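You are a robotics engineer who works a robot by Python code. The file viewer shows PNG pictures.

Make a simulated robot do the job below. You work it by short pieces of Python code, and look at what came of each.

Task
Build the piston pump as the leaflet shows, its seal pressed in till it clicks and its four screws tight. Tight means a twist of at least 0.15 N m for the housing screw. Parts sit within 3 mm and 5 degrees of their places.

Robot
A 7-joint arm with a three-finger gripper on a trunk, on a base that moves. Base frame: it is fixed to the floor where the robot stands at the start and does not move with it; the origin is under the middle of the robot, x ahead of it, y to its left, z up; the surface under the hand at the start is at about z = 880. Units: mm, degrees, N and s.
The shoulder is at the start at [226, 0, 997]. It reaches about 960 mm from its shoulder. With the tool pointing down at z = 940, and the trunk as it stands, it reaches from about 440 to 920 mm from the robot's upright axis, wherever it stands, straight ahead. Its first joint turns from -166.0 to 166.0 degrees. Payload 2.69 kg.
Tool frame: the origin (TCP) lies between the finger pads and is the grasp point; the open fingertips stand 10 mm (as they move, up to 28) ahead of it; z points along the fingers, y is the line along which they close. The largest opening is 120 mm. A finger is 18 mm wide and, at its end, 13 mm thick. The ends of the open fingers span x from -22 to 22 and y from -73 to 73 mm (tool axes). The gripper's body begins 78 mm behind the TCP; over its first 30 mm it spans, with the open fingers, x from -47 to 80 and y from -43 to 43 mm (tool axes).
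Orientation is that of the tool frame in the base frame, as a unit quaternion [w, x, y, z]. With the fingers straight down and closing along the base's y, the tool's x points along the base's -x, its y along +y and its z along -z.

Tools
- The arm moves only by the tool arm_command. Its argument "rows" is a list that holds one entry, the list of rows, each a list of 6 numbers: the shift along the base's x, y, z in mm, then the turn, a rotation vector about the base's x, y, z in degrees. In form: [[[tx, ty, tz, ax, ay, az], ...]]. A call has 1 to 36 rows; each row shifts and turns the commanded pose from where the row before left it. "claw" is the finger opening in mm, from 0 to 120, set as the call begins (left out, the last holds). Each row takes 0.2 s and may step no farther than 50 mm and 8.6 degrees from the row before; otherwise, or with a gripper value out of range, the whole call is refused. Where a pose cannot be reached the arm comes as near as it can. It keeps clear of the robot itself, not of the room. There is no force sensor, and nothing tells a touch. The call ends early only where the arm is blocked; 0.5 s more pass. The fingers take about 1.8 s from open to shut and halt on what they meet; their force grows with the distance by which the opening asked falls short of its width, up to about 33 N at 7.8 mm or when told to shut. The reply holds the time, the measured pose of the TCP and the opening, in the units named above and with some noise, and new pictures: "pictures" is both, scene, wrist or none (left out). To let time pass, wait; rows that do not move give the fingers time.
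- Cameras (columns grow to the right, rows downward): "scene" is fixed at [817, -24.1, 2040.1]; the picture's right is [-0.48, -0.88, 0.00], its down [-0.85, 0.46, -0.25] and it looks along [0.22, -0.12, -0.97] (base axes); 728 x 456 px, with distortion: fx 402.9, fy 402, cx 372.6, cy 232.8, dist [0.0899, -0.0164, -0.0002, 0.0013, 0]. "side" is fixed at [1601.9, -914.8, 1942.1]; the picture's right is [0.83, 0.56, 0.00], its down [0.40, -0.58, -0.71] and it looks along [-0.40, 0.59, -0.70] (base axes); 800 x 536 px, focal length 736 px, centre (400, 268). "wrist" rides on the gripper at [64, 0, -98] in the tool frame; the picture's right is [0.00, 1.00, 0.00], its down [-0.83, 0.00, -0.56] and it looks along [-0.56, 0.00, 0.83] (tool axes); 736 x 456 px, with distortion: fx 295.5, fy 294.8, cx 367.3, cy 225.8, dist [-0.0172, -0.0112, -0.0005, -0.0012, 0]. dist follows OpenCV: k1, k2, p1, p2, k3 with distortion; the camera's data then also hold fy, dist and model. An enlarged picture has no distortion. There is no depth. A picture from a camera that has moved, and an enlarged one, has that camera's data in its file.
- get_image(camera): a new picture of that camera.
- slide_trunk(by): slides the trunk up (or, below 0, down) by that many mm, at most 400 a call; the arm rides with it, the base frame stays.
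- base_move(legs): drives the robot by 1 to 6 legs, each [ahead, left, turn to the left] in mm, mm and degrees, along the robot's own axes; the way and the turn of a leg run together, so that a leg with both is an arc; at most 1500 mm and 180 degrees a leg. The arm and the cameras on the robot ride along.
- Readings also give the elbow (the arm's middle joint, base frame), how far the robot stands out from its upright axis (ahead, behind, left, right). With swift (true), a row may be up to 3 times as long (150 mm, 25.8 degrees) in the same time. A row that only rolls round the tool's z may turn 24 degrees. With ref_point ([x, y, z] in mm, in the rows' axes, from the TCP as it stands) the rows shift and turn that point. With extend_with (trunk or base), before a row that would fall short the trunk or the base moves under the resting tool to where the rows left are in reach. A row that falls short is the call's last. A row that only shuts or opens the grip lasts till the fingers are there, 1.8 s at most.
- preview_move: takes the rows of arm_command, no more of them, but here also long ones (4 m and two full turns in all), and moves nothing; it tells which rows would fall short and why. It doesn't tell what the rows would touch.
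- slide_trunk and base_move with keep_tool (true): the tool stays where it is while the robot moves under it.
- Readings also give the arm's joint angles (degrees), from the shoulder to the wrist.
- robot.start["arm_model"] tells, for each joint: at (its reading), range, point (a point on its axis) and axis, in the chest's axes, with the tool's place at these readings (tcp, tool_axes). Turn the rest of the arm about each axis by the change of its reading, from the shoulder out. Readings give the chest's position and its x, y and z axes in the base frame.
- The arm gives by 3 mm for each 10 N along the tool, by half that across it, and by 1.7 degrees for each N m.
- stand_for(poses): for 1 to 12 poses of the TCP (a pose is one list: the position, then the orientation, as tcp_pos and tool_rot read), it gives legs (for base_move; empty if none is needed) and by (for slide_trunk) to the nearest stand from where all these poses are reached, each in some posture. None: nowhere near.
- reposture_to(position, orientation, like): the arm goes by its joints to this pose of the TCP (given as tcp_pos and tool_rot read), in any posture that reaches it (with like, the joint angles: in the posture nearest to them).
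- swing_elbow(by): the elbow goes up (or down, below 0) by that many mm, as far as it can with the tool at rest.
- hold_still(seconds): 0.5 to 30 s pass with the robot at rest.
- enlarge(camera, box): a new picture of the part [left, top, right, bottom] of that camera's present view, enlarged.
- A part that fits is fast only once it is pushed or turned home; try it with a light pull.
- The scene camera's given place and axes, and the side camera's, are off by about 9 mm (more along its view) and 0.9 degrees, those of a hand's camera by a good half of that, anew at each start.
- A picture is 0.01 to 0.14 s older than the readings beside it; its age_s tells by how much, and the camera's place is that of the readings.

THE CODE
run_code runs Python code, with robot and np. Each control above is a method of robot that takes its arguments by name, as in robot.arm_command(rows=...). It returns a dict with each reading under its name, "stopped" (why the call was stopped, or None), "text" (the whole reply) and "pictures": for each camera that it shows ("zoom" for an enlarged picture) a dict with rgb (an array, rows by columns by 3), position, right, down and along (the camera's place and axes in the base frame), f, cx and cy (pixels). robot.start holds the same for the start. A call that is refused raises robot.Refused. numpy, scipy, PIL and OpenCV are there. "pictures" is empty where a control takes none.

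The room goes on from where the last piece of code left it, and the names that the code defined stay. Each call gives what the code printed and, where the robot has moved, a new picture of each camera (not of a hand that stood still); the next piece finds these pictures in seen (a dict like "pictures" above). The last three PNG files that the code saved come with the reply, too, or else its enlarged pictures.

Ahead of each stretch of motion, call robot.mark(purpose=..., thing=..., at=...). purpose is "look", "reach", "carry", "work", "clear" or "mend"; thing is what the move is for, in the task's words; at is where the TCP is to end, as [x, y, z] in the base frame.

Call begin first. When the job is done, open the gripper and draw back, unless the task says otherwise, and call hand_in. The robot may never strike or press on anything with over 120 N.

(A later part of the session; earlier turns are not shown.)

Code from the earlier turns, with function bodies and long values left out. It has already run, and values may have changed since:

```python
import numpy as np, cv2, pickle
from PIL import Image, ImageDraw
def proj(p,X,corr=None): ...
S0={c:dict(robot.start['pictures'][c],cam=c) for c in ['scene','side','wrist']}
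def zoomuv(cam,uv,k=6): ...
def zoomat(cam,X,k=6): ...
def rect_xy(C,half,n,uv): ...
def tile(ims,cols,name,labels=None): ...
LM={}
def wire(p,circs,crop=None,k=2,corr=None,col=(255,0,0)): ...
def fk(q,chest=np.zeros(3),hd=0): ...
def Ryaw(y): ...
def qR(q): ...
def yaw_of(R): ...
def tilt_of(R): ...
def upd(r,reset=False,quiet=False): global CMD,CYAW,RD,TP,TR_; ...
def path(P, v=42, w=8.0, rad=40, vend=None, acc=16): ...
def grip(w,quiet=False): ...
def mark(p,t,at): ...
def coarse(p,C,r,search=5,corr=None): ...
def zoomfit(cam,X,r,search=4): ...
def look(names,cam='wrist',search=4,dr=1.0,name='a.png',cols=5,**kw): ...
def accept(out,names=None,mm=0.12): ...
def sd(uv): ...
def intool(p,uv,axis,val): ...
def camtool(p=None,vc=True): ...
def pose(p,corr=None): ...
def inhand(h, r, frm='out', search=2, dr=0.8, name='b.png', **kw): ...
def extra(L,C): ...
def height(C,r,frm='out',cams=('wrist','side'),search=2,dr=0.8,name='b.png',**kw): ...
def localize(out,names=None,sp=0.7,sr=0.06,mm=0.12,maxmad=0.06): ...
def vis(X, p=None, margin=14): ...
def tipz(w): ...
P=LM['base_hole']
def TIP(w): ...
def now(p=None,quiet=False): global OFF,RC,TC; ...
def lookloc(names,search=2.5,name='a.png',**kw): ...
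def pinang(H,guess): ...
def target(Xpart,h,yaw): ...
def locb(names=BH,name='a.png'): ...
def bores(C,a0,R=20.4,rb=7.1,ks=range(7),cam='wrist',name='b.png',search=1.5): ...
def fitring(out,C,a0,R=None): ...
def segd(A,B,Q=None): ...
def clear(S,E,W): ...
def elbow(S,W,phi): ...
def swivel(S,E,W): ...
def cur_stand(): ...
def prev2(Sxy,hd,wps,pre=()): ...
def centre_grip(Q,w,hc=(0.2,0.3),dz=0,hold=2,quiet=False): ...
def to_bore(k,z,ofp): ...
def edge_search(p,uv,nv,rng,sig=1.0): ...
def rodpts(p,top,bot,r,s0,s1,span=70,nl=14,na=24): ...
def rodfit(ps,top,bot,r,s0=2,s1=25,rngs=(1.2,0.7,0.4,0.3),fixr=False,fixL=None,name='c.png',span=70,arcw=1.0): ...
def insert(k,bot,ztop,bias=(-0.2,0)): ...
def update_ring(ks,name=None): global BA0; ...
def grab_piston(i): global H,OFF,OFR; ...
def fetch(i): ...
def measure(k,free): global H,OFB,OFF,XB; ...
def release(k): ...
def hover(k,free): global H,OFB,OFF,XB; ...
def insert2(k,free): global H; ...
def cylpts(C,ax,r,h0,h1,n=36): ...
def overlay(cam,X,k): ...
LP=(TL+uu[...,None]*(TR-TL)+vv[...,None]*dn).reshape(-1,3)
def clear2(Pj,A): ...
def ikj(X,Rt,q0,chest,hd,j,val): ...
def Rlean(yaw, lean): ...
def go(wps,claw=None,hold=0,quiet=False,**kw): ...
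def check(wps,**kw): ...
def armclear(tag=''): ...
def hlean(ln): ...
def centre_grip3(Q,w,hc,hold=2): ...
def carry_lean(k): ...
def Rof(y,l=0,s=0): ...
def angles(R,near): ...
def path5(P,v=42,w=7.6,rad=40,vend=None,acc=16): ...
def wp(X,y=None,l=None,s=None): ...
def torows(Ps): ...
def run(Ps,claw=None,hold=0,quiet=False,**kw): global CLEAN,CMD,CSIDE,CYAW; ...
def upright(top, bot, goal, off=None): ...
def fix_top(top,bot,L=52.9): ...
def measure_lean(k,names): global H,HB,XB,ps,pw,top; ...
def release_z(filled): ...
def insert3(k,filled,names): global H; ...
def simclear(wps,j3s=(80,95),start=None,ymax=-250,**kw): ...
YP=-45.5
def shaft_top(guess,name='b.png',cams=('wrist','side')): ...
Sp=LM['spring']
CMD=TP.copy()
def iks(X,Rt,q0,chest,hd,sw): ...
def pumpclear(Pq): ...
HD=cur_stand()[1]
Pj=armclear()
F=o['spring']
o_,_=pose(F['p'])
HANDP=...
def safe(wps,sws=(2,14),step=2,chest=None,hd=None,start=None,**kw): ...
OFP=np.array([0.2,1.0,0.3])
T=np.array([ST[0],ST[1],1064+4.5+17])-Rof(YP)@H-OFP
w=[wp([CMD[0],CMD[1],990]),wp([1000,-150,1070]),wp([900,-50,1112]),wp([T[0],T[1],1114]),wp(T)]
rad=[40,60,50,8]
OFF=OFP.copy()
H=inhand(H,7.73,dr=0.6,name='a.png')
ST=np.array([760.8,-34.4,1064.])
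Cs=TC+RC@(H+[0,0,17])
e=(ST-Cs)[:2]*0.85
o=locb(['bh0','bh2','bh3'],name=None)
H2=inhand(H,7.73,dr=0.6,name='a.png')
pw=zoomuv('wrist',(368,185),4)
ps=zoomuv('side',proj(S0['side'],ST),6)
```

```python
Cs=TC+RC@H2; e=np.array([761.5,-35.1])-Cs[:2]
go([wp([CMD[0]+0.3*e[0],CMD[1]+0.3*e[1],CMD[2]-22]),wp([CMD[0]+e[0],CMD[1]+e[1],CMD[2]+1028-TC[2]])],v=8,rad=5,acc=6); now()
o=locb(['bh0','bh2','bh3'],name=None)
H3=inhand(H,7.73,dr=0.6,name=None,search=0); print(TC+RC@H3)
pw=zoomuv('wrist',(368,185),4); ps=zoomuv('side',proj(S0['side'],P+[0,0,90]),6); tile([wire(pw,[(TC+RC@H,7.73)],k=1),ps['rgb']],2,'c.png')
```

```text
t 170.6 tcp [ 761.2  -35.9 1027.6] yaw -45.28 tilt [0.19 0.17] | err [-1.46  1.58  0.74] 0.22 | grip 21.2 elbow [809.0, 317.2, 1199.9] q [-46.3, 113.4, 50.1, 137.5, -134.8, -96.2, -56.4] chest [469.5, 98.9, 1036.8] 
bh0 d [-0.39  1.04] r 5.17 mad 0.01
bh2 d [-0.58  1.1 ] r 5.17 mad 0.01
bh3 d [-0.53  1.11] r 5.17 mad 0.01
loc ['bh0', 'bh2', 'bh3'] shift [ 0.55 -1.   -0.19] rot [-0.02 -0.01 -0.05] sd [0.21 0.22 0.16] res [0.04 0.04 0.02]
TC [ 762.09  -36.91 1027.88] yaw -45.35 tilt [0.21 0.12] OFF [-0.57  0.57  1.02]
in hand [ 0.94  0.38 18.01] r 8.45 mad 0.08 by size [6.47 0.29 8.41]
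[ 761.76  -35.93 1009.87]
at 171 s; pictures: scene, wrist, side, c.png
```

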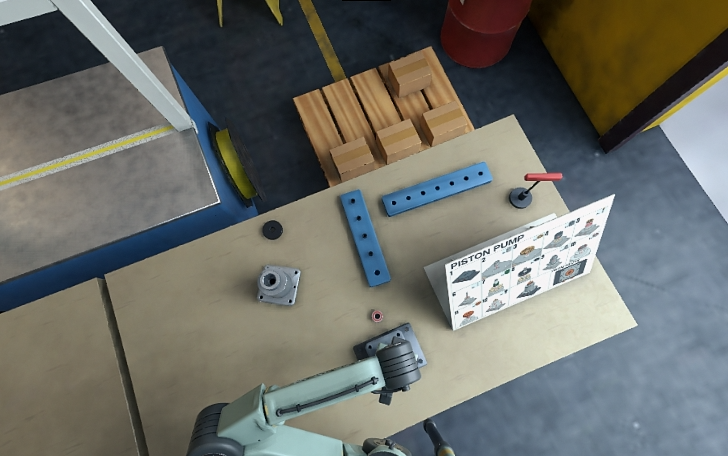

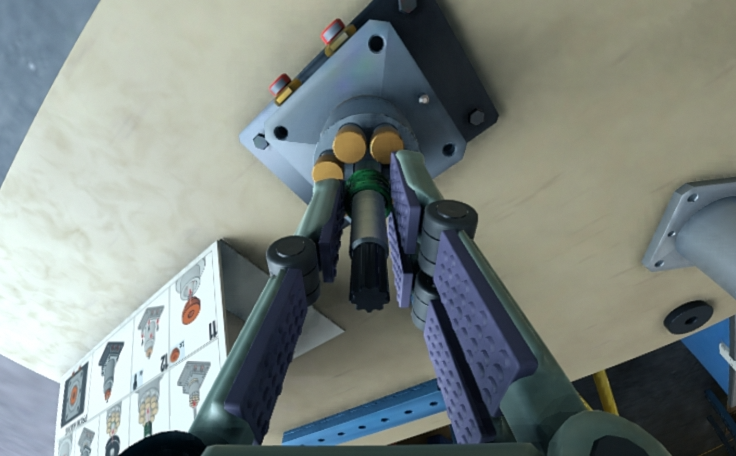

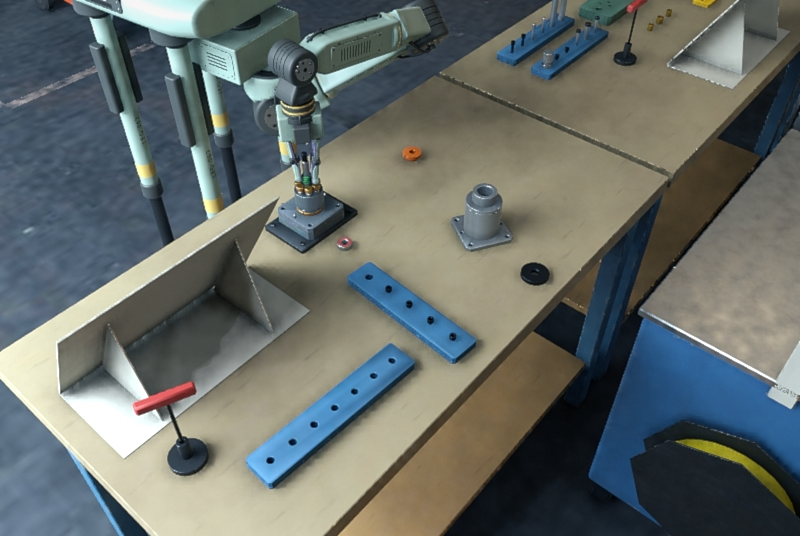

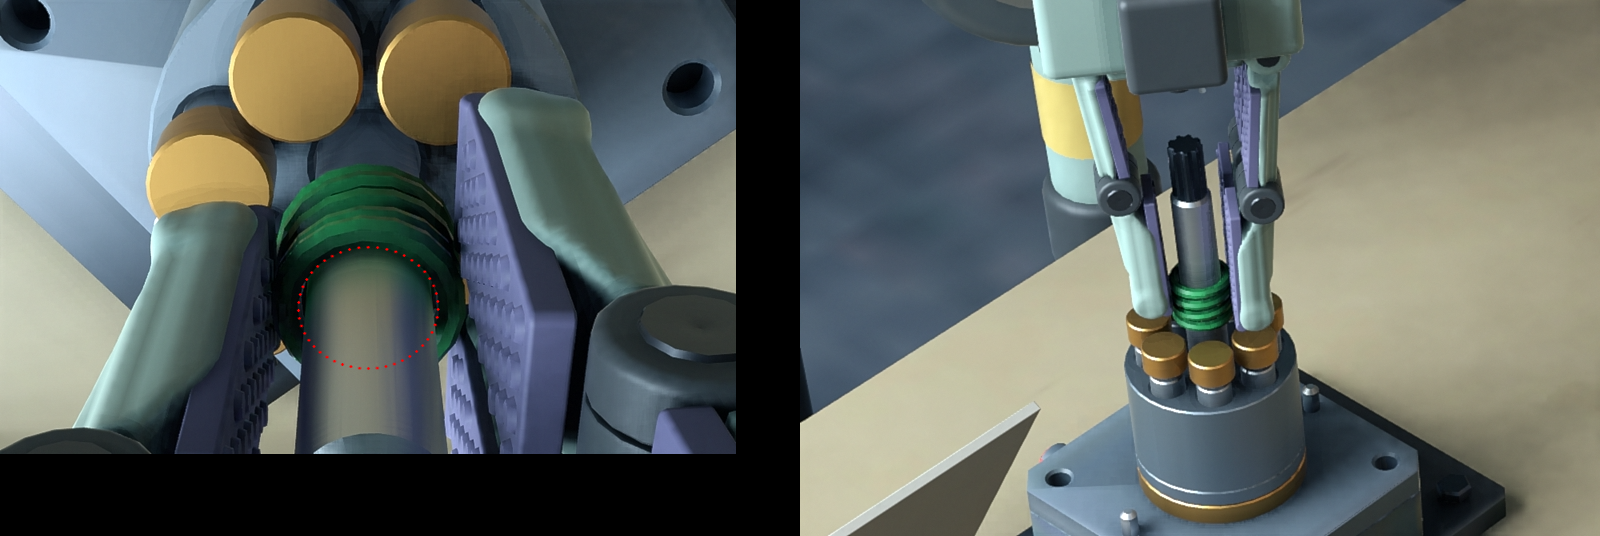

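```python
go([wp([CMD[0]-0.1,CMD[1]+0.4,CMD[2]+1018.8-TC[2]])],v=4,quiet=True)
mark('clear','spring',CMD+[0,0,90])
grip(36,quiet=True); now()
ps=zoomuv('side',proj(S0['side'],P+[0,0,70]),6); Cz=np.array([P[0],P[1],989.1]); Image.fromarray(wire(ps,[(Cz,7.73),(Cz,10.5)],crop=150,k=3)).save('c.png')
W=LM['swash']; print(W)
T=np.array([W[0],W[1],908.0])-OFP
w=[wp([CMD[0],CMD[1],1112]),wp([1000,10,1085]),wp([T[0]-25,T[1]-12,1010]),wp([T[0],T[1],965]),wp(T+[0,0,3])]; rad=[12,90,40,20]
safe(w,rad=rad)
```

```text
[1236.29   91.53  890.3 ]
19 rows; (arm-leaflet, arm-pump, hand-leaflet) [(173, 136, 156), (173, 136, 156)] every row is in reach
at 172 s; pictures: scene, wrist, side, c.png
```

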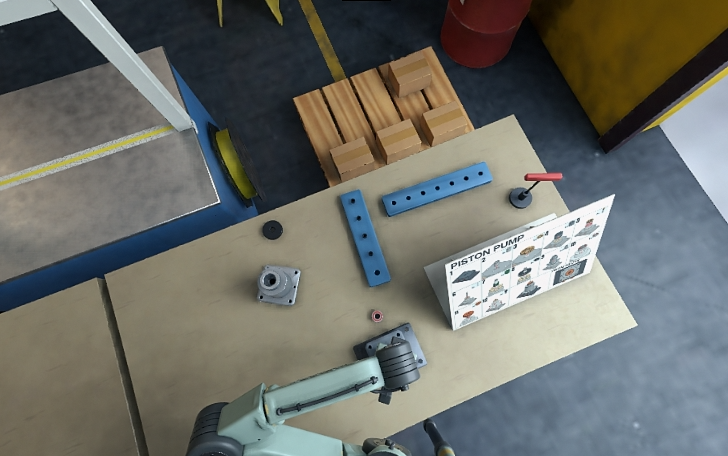

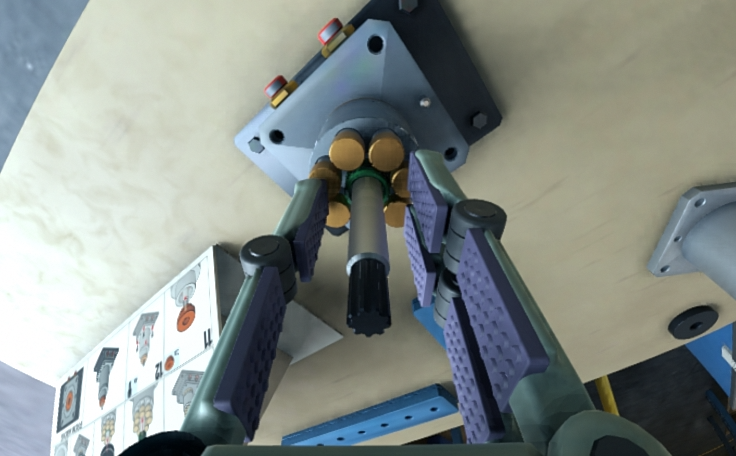

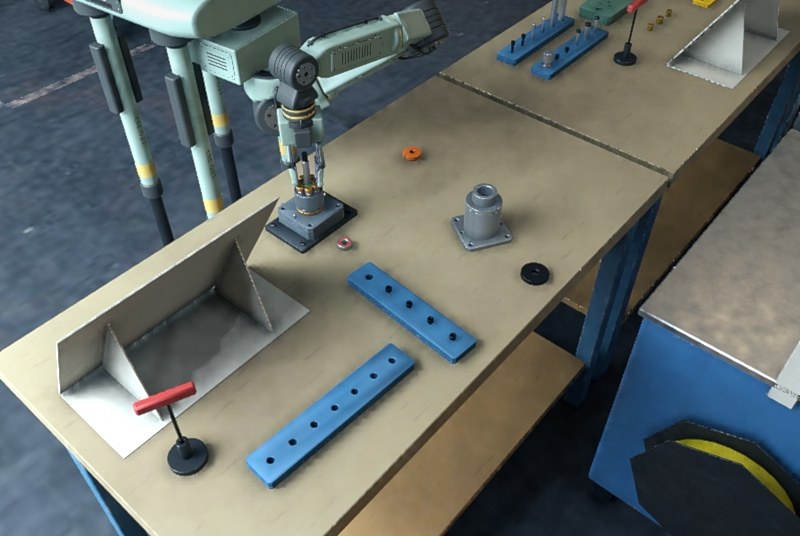

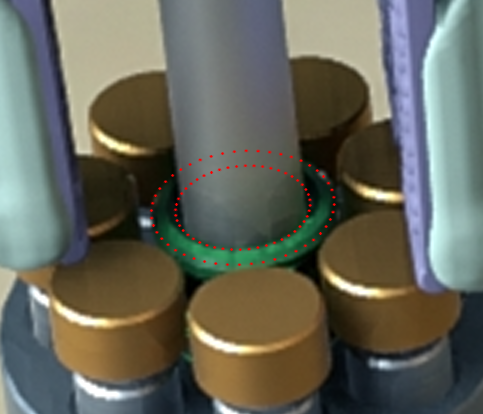

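```python
mark('reach','swash plate',T)
assert go(w,rad=rad,claw=76,hold=1); OFF=OFP.copy(); now()
o=lookloc(['swash','hh1','screw2','screw3'],search=3,dr=0.7,tmin=0.4); print('in tool',RC.T@(W-TC))
shaft_top(np.array([P[0],P[1],1064.]),cams=('scene','side'))
pw=zoomuv('wrist',(368,200),2.5); Image.fromarray(np.clip(pw['rgb']*1.5,0,255).astype(np.uint8)).save('c.png')
```

```text
t 176.6 tcp [1235.8   92.1  911.2] yaw -45.28 tilt [0.3  0.12] | err [-0.29  1.57  0.5 ] 0.22 | grip 75.8 elbow [905.1, 223.8, 1085.2] q [-25.6, 97.8, 84.3, 53.3, -92.8, -99.0, 17.7] chest [469.2, 99.8, 1034.9] 
swash d [-0.39 -1.17] r 8.62 mad 0.01
screw3 d [-0.21 -0.94] r 3.74 mad 0.03
loc ['swash', 'screw3'] shift [0.32 1.2  0.13] rot [ 0.   -0.    0.02] sd [0.17 0.17 0.3 ] res [0.03 0.02]
TC [1236.58   93.1   911.27] yaw -45.35 tilt [0.16 0.14] OFF [0.49 2.57 0.57]
in tool [-0.91 -1.38 20.97]
at 177 s; pictures: scene, wrist, side, a.png, b.png, c.png
```

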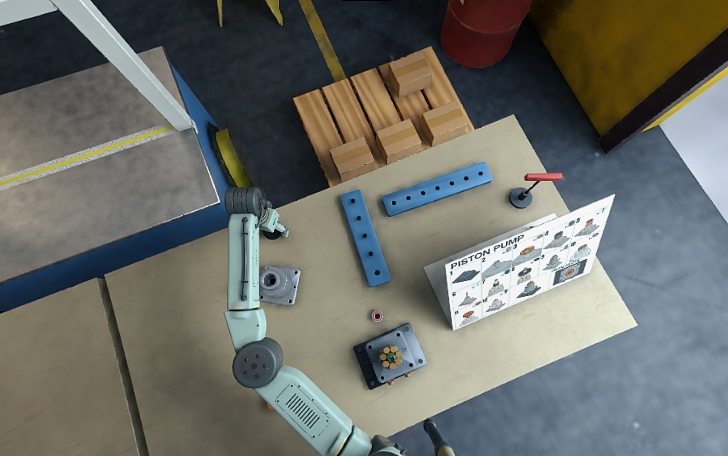

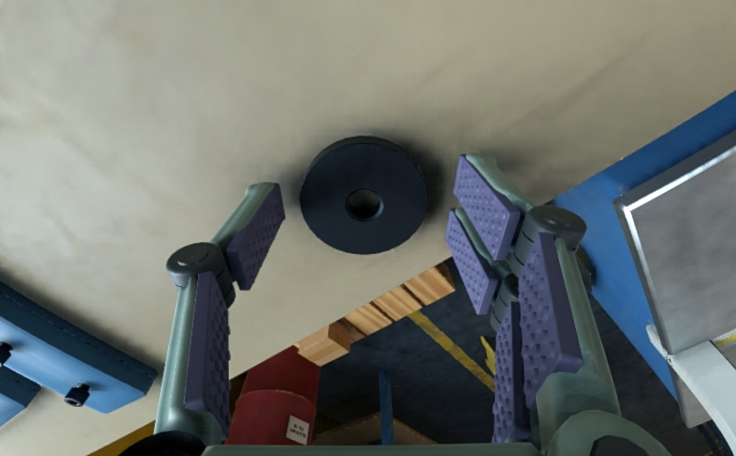

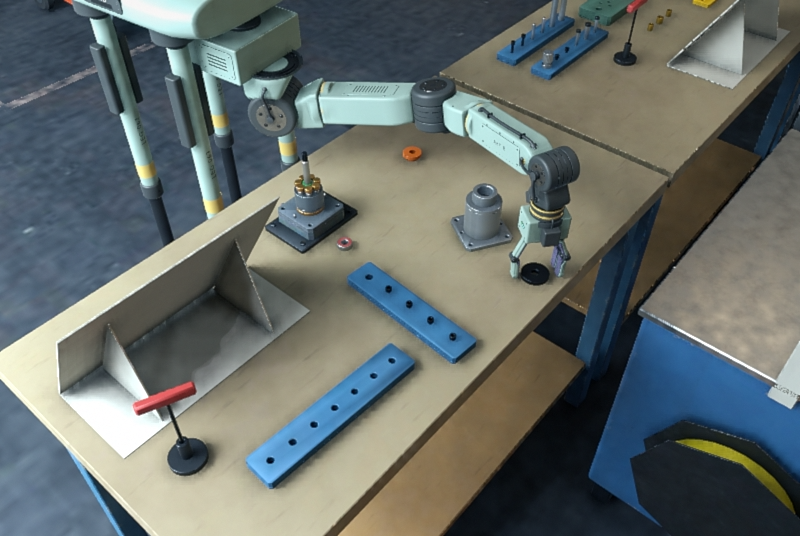

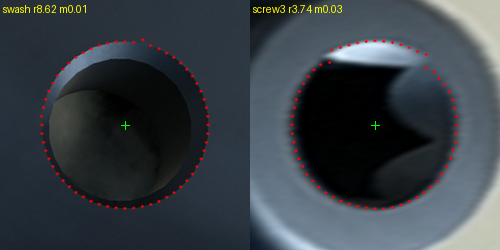

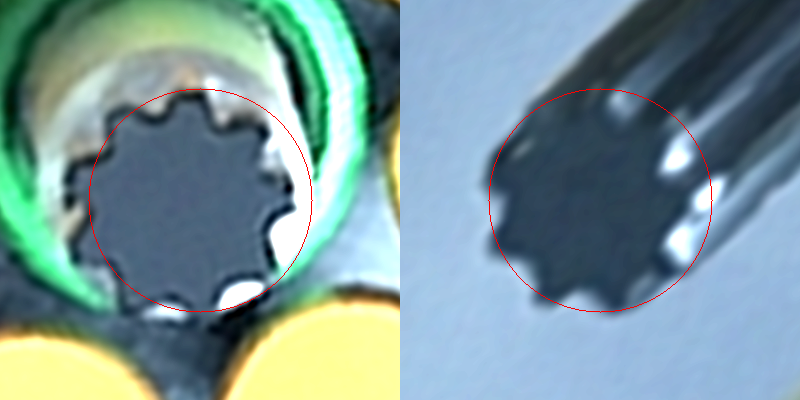

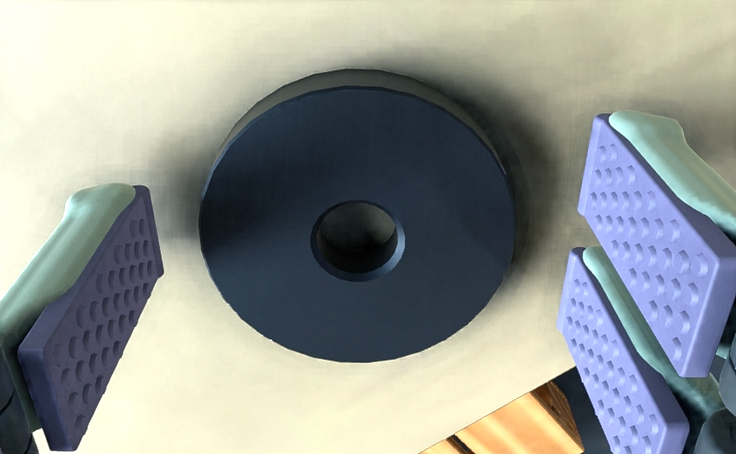

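```python
ST=np.array([761.7,-35.3,1064.])
centre_grip(W,51.5,hc=(0.2,0.15),dz=908.0-TC[2],quiet=True); print(RD['grip_width'])
o=lookloc(['screw3'],search=2,dr=0.6,name=None)
H=inhand(RC.T@(W-TC),8.62,dr=0.7,name=None,tmin=0.4)
OFP=np.array([-0.7,1.6,1.0])
T=np.array([ST[0],ST[1],1064+4.5+10.2])-Rof(YP)@H-OFP
w=[wp([CMD[0],CMD[1],985]),wp([1130,20,1050]),wp([900,-20,1105]),wp([T[0],T[1],1107]),wp(T)]; rad=[40,60,50,8]
assert safe(w,rad=rad)
mark('carry','swash plate',[T[0],T[1],1018])
assert go(w,rad=rad,hold=1,vend=3); OFF=OFP.copy(); now()
o=locb(['bh0','bh2','bh3'],name=None)
H=inhand(H,8.62,dr=0.7,name='a.png',tmin=0.4); Cs=TC+RC@(H+[0,0,10.2]); print('off shaft',Cs-ST)
pw=zoomuv('wrist',(368,185),3); ps=zoomuv('side',proj(S0['side'],ST),6)
tile([wire(pw,[(ST,5.6)],k=1),wire(ps,[(TC+RC@H,8.62),(Cs,28.8)],k=1)],2,'c.png')
```

```text
57.7
screw3 d [ 0.01 -2.88] r 3.79 mad 0.03
loc ['screw3'] shift [ 0.03  0.2  -0.67] rot [0.02 0.02 0.01] sd [0.53 0.41 0.53] res [0.01]
TC [1235.88   91.33  907.62] yaw -45.34 tilt [0.25 0.06] OFF [0.1  2.67 0.2 ]
in hand [ 0.2   0.11 17.32] r 8.62 mad 0.01 by size [ 0.18  0.11 17.36]
17 rows; (arm-leaflet, arm-pump, hand-leaflet) [(177, 136, 154), (177, 136, 154)] every row is in reach
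t 181.4 tcp [ 762.7  -35.8 1096.3] yaw -45.28 tilt [0.3  0.12] | err [0.23 1.32 1.28] 0.22 | grip 57.7 elbow [809.2, 305.3, 1218.2] q [-44.4, 116.0, 43.1, 128.1, -140.6, -104.3, -56.0] chest [469.3, 99.7, 1035.2] 
bh0 d [-0.95  0.81] r 5.16 mad 0.02
bh2 d [-1.08  0.7 ] r 5.19 mad 0.01
bh3 d [-1.06  0.81] r 5.19 mad 0.01
loc ['bh0', 'bh2', 'bh3'] shift [ 0.95 -0.72 -0.38] rot [-0.03  0.    0.  ] sd [0.27 0.28 0.21] res [0.01 0.01 0.  ]
TC [ 763.29  -36.31 1096.01] yaw -45.28 tilt [0.19 0.05] OFF [0.83 0.81 0.98]
in hand [ 0.11  0.1  17.32] r 8.62 mad 0.01 by size [ 0.08  0.1  17.38]
off shaft [ 1.67 -0.84  4.48]
at 181 s; pictures: scene, wrist, side, a.png, c.png
```

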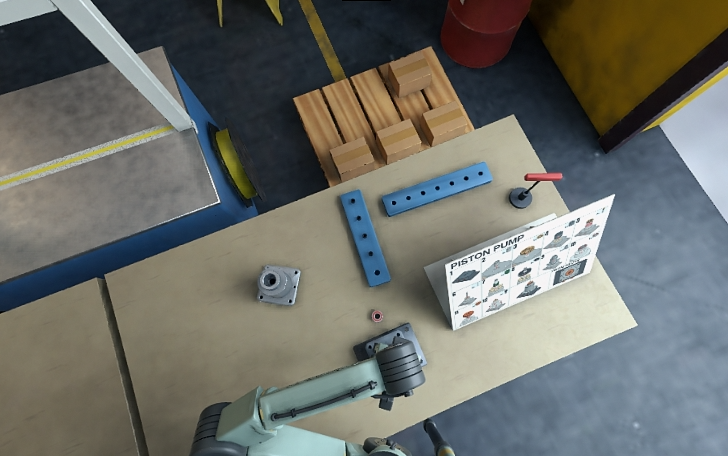

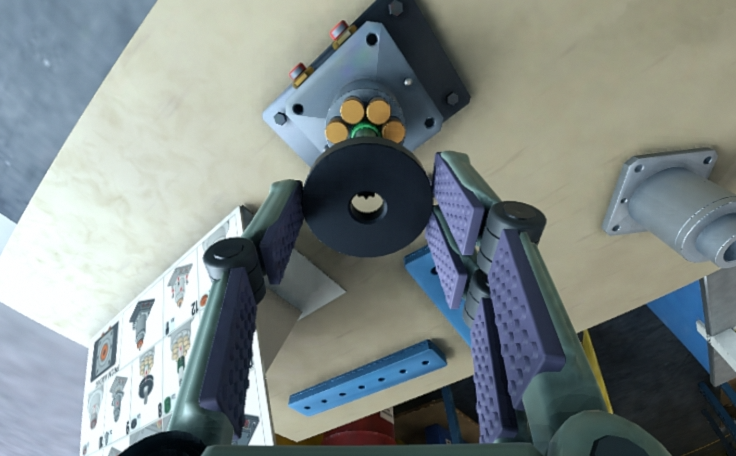

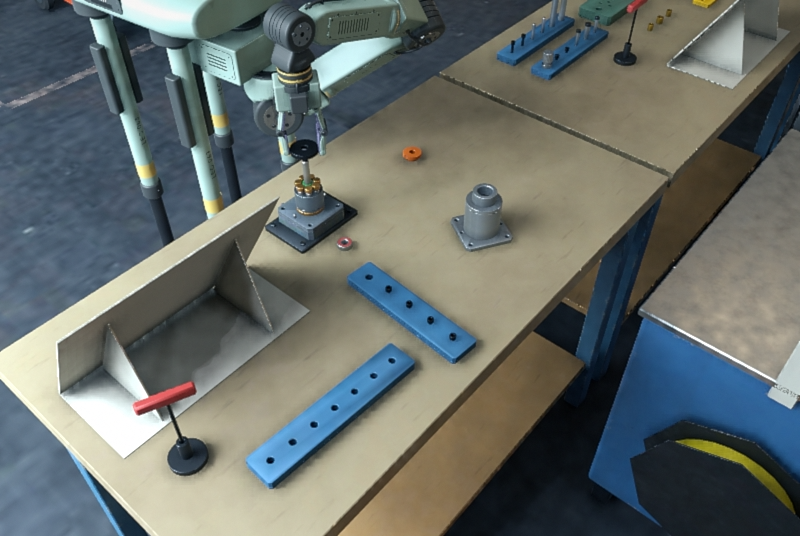

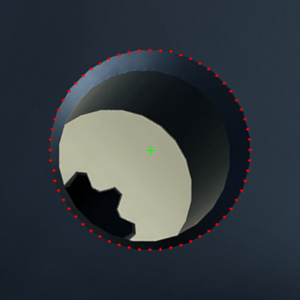

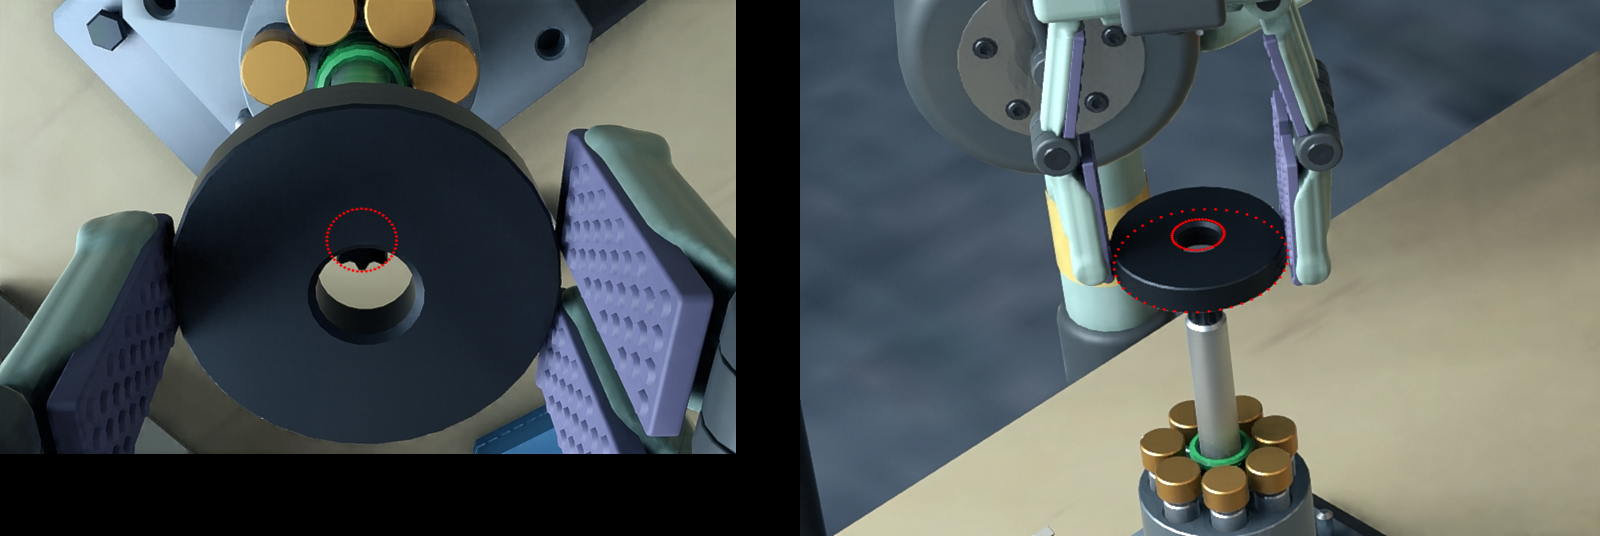

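```python
import inspect,glob
fs=sorted(glob.glob('lib*.py'),key=lambda f:int(''.join(c for c in f if c.isdigit()) or 0))
import types
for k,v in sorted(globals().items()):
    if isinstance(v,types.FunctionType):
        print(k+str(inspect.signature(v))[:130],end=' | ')
print()
print({k:np.round(v,1).tolist() for k,v in LM.items()})
ims=[robot.get_image(camera=c)['pictures'][c]['rgb'] for c in ('scene','side','wrist')]
for im,n in zip(ims,'abc'): Image.fromarray(im).save(n+'.png')
```

```text
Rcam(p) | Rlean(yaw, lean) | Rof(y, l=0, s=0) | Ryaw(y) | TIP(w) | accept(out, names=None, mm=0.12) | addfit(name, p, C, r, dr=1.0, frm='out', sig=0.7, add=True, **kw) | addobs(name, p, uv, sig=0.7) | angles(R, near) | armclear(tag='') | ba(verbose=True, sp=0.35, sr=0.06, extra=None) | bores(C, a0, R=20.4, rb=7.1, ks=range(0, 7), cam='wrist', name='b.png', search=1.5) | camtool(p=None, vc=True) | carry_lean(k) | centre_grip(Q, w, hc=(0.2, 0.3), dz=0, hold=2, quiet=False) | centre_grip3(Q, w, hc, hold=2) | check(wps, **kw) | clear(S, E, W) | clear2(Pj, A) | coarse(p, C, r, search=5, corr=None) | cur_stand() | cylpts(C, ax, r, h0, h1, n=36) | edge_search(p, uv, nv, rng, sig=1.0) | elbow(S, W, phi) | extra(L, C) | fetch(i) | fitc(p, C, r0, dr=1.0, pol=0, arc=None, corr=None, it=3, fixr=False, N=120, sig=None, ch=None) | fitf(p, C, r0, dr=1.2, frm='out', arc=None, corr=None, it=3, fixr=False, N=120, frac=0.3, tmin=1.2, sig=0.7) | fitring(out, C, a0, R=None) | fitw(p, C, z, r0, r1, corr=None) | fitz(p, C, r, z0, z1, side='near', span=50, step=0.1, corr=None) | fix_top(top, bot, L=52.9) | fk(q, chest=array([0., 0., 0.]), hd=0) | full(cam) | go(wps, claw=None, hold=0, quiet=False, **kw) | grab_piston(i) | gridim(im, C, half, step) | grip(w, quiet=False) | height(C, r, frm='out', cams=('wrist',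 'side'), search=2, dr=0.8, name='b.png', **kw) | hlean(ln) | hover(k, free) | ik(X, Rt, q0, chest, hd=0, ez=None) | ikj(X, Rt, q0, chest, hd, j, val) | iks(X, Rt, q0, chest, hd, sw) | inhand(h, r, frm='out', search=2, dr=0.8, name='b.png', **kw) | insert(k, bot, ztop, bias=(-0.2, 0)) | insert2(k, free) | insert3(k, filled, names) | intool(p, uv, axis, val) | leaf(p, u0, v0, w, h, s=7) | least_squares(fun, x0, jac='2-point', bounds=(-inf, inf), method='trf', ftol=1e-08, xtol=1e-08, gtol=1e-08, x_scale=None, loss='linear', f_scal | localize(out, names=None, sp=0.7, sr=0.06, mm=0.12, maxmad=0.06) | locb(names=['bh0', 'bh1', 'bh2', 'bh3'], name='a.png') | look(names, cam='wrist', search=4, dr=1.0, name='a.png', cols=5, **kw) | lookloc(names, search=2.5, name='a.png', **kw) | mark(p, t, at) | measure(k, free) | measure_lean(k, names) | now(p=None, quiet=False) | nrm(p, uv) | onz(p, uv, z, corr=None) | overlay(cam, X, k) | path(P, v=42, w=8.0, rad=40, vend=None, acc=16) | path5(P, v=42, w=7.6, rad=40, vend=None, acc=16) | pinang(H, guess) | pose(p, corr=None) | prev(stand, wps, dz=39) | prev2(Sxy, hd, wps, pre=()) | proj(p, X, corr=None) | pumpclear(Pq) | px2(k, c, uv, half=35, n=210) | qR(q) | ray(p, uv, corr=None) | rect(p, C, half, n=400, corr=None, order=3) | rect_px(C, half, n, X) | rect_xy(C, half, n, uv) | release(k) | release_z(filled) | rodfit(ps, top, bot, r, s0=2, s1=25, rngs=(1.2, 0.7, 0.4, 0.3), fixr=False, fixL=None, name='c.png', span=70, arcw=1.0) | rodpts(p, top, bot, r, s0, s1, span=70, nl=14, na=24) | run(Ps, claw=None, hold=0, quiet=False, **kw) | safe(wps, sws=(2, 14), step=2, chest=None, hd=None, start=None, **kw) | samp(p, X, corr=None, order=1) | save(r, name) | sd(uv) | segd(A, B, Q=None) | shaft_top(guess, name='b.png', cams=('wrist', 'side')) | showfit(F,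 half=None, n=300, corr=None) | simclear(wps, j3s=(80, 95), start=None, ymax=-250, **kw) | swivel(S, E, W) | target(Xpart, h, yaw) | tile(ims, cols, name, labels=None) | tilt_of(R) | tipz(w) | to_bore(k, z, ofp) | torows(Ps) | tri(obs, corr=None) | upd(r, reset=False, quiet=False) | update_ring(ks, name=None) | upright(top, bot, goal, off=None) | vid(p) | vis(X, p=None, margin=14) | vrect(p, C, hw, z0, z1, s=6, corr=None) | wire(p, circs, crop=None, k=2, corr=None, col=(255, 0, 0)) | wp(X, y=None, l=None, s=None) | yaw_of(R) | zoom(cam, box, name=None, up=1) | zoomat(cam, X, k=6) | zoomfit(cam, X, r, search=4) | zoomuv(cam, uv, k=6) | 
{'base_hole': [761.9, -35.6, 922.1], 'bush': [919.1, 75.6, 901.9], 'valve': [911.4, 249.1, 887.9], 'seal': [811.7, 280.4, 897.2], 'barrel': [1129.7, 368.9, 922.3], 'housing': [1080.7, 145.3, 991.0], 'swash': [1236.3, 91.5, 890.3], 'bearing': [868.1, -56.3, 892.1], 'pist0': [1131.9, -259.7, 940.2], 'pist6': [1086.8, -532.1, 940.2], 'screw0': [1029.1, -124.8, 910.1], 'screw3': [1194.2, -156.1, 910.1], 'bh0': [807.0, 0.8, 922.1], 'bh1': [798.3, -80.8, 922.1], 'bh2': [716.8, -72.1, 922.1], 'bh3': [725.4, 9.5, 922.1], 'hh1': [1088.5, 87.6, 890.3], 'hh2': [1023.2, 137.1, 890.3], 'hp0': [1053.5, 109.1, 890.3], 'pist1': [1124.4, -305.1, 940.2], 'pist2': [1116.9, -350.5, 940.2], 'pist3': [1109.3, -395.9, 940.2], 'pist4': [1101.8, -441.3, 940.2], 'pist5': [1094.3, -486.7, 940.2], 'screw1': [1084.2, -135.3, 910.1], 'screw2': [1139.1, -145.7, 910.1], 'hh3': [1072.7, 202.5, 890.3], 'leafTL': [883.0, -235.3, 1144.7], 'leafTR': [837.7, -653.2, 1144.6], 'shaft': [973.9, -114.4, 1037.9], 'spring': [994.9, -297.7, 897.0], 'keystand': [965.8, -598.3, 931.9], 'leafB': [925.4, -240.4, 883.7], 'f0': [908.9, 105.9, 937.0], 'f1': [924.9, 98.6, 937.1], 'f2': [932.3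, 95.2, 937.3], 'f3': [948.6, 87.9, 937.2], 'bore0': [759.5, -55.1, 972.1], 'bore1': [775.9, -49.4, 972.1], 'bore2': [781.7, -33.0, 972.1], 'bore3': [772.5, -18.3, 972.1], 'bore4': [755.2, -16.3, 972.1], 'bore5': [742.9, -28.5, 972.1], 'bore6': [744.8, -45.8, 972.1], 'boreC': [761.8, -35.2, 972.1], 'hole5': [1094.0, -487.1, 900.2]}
at 181 s; pictures: a.png, b.png, c.png
```

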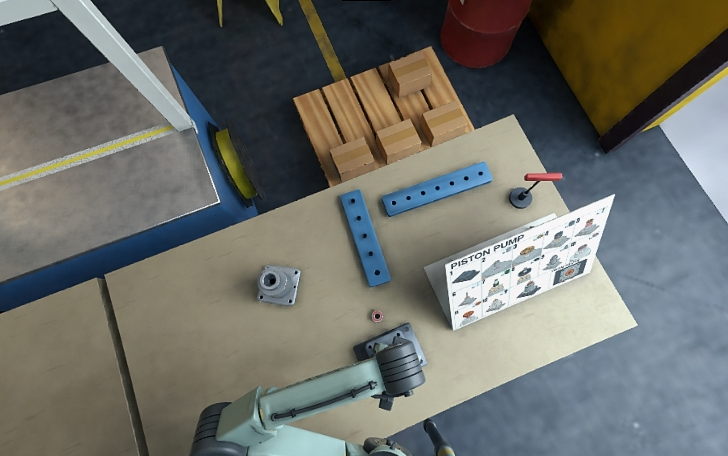

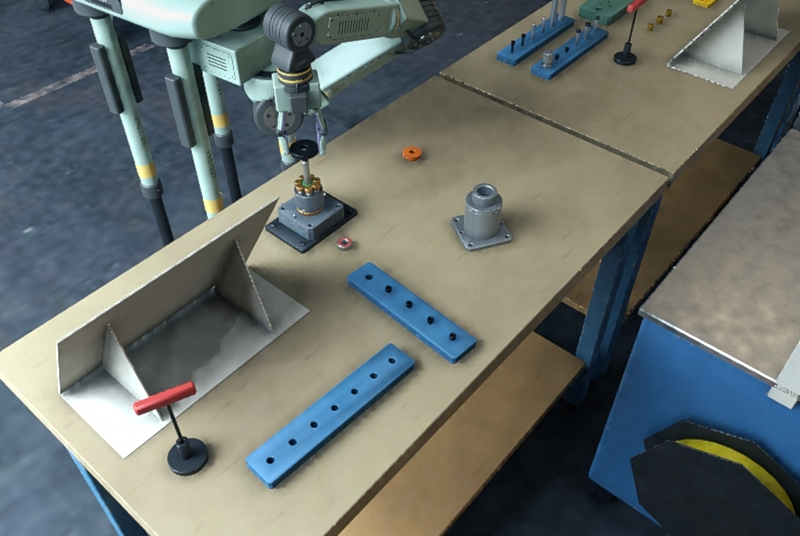

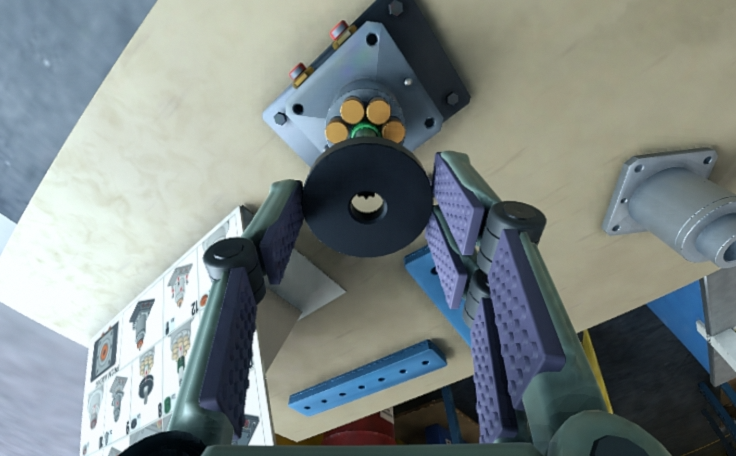

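```python
import dis
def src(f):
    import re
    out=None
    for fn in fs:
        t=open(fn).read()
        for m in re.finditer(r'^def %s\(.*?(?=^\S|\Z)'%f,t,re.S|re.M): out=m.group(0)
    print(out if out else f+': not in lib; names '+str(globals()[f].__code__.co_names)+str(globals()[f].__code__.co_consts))
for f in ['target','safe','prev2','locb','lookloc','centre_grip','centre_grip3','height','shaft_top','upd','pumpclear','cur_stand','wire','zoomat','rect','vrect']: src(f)
r=robot.enlarge(camera='scene',box=[440,230,550,335]); Image.fromarray(r['pictures']['zoom']['rgb']).save('a.png')
r=robot.enlarge(camera='scene',box=[510,195,620,300]); Image.fromarray(r['pictures']['zoom']['rgb']).save('b.png')
```

```text
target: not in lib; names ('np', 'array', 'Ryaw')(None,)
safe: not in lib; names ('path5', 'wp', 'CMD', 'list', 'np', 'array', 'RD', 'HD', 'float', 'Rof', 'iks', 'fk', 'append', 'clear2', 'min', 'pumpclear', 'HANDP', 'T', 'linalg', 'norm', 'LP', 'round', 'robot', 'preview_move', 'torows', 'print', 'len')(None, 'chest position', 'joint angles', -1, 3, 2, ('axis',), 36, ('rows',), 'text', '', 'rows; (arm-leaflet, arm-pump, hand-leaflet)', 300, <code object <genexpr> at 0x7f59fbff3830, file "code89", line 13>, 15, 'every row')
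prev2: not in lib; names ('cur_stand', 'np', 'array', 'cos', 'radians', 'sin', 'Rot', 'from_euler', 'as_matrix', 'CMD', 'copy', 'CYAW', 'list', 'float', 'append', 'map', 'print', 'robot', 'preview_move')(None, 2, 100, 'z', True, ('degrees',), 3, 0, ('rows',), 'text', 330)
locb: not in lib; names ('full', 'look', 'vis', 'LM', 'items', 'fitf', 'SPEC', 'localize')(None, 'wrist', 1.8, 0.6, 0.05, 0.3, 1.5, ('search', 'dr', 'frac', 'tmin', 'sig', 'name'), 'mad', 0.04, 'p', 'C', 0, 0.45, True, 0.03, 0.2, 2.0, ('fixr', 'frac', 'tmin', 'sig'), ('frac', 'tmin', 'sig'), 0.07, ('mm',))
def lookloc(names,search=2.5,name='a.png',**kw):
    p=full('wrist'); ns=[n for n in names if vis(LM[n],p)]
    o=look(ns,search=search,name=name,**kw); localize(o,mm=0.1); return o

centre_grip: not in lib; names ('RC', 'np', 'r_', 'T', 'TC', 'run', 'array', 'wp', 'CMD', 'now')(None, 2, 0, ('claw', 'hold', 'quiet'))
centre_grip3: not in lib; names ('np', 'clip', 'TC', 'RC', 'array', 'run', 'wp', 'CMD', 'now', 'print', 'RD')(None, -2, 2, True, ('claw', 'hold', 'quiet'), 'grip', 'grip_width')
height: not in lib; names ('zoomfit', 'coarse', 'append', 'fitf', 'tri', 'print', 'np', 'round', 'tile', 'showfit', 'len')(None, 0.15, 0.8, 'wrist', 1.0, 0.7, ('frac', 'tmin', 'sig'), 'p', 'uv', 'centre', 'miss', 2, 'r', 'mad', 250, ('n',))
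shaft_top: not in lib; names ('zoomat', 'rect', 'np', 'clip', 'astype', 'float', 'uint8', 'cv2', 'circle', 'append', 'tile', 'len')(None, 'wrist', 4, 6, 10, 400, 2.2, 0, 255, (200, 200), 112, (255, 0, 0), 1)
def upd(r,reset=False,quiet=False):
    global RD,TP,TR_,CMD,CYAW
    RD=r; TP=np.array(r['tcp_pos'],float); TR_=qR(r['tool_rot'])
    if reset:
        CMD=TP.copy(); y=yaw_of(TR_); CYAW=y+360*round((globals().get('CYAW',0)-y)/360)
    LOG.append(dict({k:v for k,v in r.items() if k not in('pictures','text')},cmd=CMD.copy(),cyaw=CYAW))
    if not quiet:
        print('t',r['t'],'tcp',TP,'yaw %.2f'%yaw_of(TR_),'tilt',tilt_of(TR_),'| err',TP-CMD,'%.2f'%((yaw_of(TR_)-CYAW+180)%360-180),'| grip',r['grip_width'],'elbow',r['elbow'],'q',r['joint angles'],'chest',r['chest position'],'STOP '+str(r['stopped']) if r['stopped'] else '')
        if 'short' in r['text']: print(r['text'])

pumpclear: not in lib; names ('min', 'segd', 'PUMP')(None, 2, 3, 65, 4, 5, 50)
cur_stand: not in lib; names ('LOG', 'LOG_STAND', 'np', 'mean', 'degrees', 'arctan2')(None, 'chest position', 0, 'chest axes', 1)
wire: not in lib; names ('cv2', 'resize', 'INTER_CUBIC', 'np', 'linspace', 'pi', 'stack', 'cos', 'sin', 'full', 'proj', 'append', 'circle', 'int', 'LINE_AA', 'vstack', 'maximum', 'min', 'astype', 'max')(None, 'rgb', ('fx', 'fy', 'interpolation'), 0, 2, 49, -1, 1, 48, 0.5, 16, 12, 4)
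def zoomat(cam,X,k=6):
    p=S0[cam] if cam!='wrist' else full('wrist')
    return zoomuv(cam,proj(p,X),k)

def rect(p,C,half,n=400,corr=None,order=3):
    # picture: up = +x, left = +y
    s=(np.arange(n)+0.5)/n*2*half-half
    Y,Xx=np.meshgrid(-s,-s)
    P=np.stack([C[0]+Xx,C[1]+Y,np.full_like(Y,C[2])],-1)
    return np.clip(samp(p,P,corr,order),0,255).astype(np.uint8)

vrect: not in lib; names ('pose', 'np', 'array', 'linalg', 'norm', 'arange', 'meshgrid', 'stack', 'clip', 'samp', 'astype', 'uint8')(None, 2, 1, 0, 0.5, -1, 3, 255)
at 181 s; pictures: a.png, b.png
```

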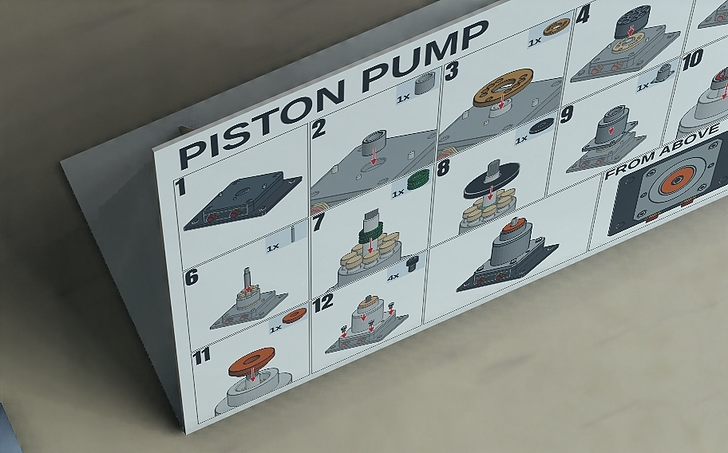

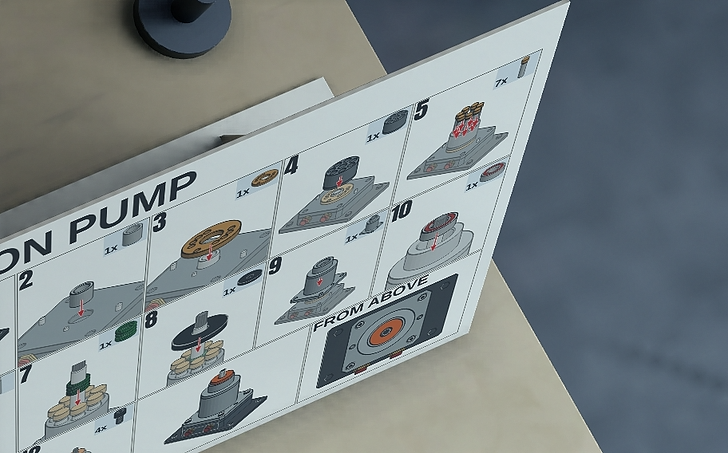

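```python
mark('carry','swash plate',[761.9,-35.6,1018])
A=CMD+np.array([-1.4,0.7,-1.5]); B=A.copy(); B[2]=CMD[2]-22
go([wp(A),wp(B)],v=8,rad=1,vend=4); now()
locb(name='a.png')
h=inhand(H,8.62,'out',name='b.png')
print('plate top centre',TC+RC@h)
Image.fromarray(zoomat('side',[762,-35,1040],6)['rgb']).save('c.png')
```

```text
t 182.3 tcp [ 759.7  -33.9 1074.9] yaw -45.28 tilt [0.3  0.12] | err [-1.37  2.52  1.88] 0.22 | grip 57.7 elbow [809.1, 306.9, 1206.8] q [-44.7, 114.5, 44.6, 131.6, -139.0, -102.2, -56.8] chest [469.4, 99.8, 1035.1] 
bh0 d [-0.25  0.58] r 5.16 mad 0.01
bh1 d [-0.59 -0.85] r 5.38 mad 0.12
bh2 d [-0.37  0.35] r 5.19 mad 0.01
bh3 d [-0.44  0.56] r 5.18 mad 0.02
loc ['bh0', 'bh2', 'bh3'] shift [ 0.39 -0.5  -0.51] rot [-0.01 -0.02  0.03] sd [0.25 0.25 0.19] res [0.01 0.03 0.03]
TC [ 761.41  -35.63 1073.74] yaw -45.30 tilt [0.15 0.09] OFF [0.35 0.79 0.72]
in hand [ 0.1   0.1  17.32] r 8.61 mad 0.01 by size [ 0.05  0.1  17.42]
plate top centre [ 761.46  -35.46 1056.42]
at 182 s; pictures: scene, wrist, side, a.png, b.png, c.png
```

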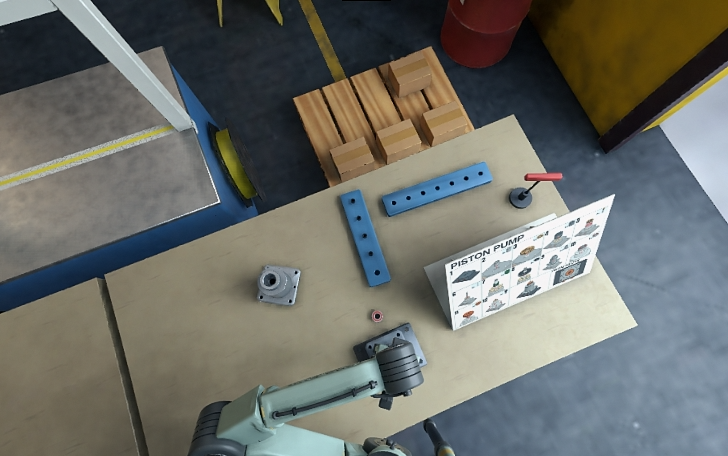

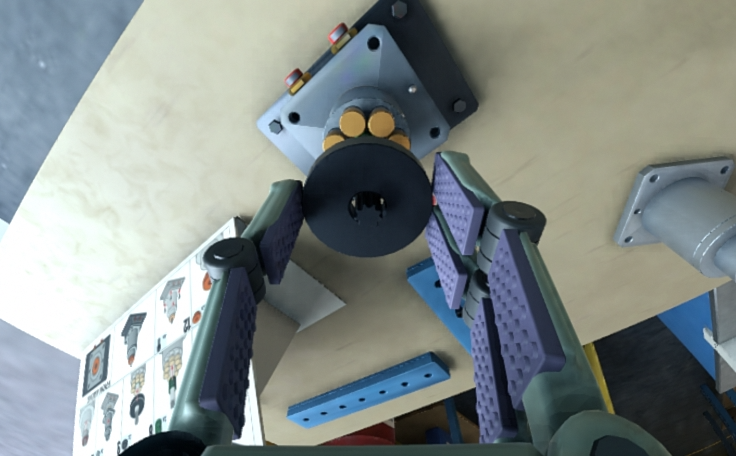

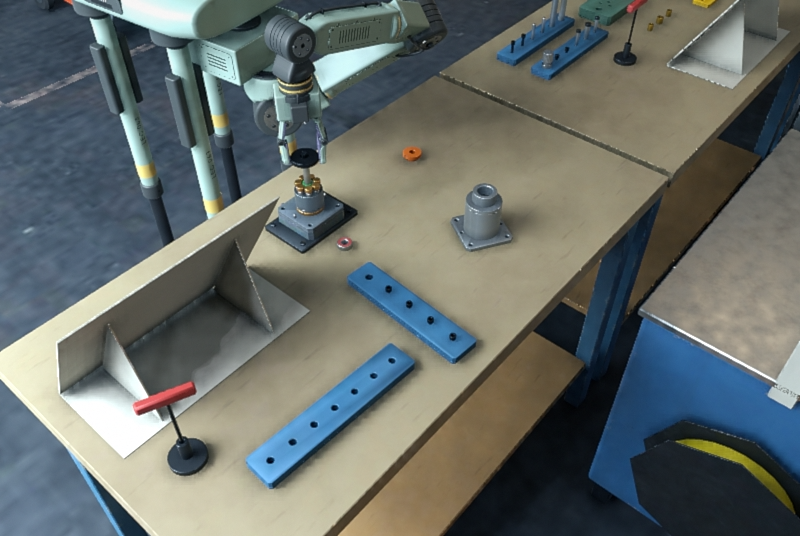

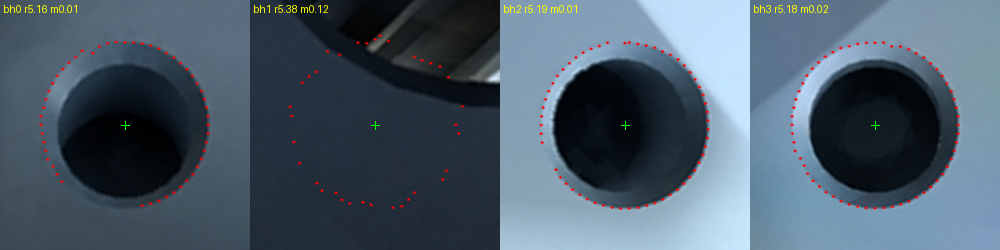

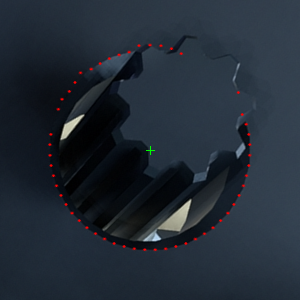

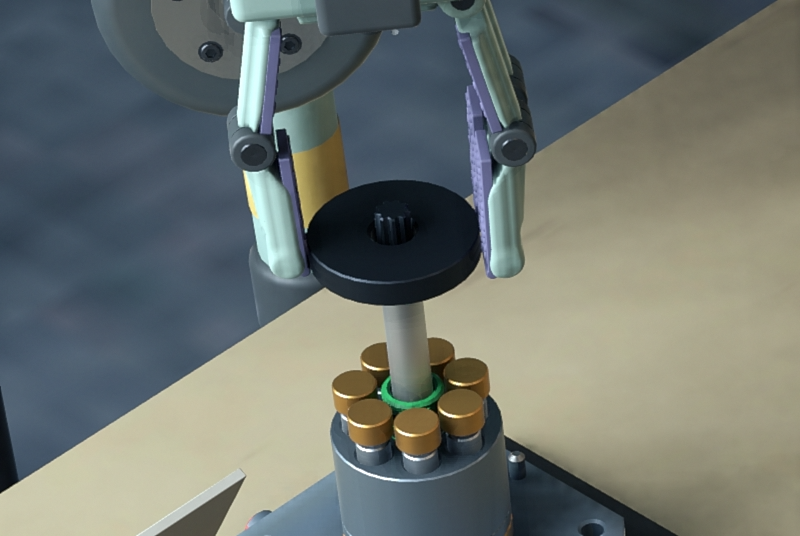

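```python
B=CMD+np.array([0.3,-0.1,-14])
go([wp(B)],v=5,vend=5); now()
locb(['bh0','bh2','bh3'],name='a.png')
h=inhand(H,8.62,'out',name='b.png')
print('plate top centre',TC+RC@h)
Image.fromarray(zoomat('side',[762,-35,1030],6)['rgb']).save('c.png')
```

```text
t 183.3 tcp [ 760.   -33.9 1060.2] yaw -45.28 tilt [0.3  0.12] | err [-1.37  2.62  1.18] 0.22 | grip 57.7 elbow [810.8, 308.8, 1202.4] q [-44.9, 113.5, 46.0, 133.5, -137.6, -101.0, -57.1] chest [469.4, 99.8, 1035.2] 
bh0 d [-0.22 -0.18] r 5.16 mad 0.01
bh2 d [-0.63 -0.09] r 5.19 mad 0.01
bh3 d [-0.39  0.08] r 5.18 mad 0.02
loc ['bh0', 'bh2', 'bh3'] shift [ 0.45 -0.03 -0.51] rot [-0.    0.05 -0.1 ] sd [0.27 0.24 0.18] res [0.05 0.04 0.04]
TC [ 762.    -34.79 1059.39] yaw -45.34 tilt [0.25 0.08] OFF [0.63 1.73 0.36]
in hand [-1.99 -0.16 17.33] r 8.59 mad 0.18 by size [-2.25 -0.16 17.76]
plate top centre [ 763.36  -36.3  1042.06]
at 183 s; pictures: scene, wrist, side, a.png, b.png, c.png
```

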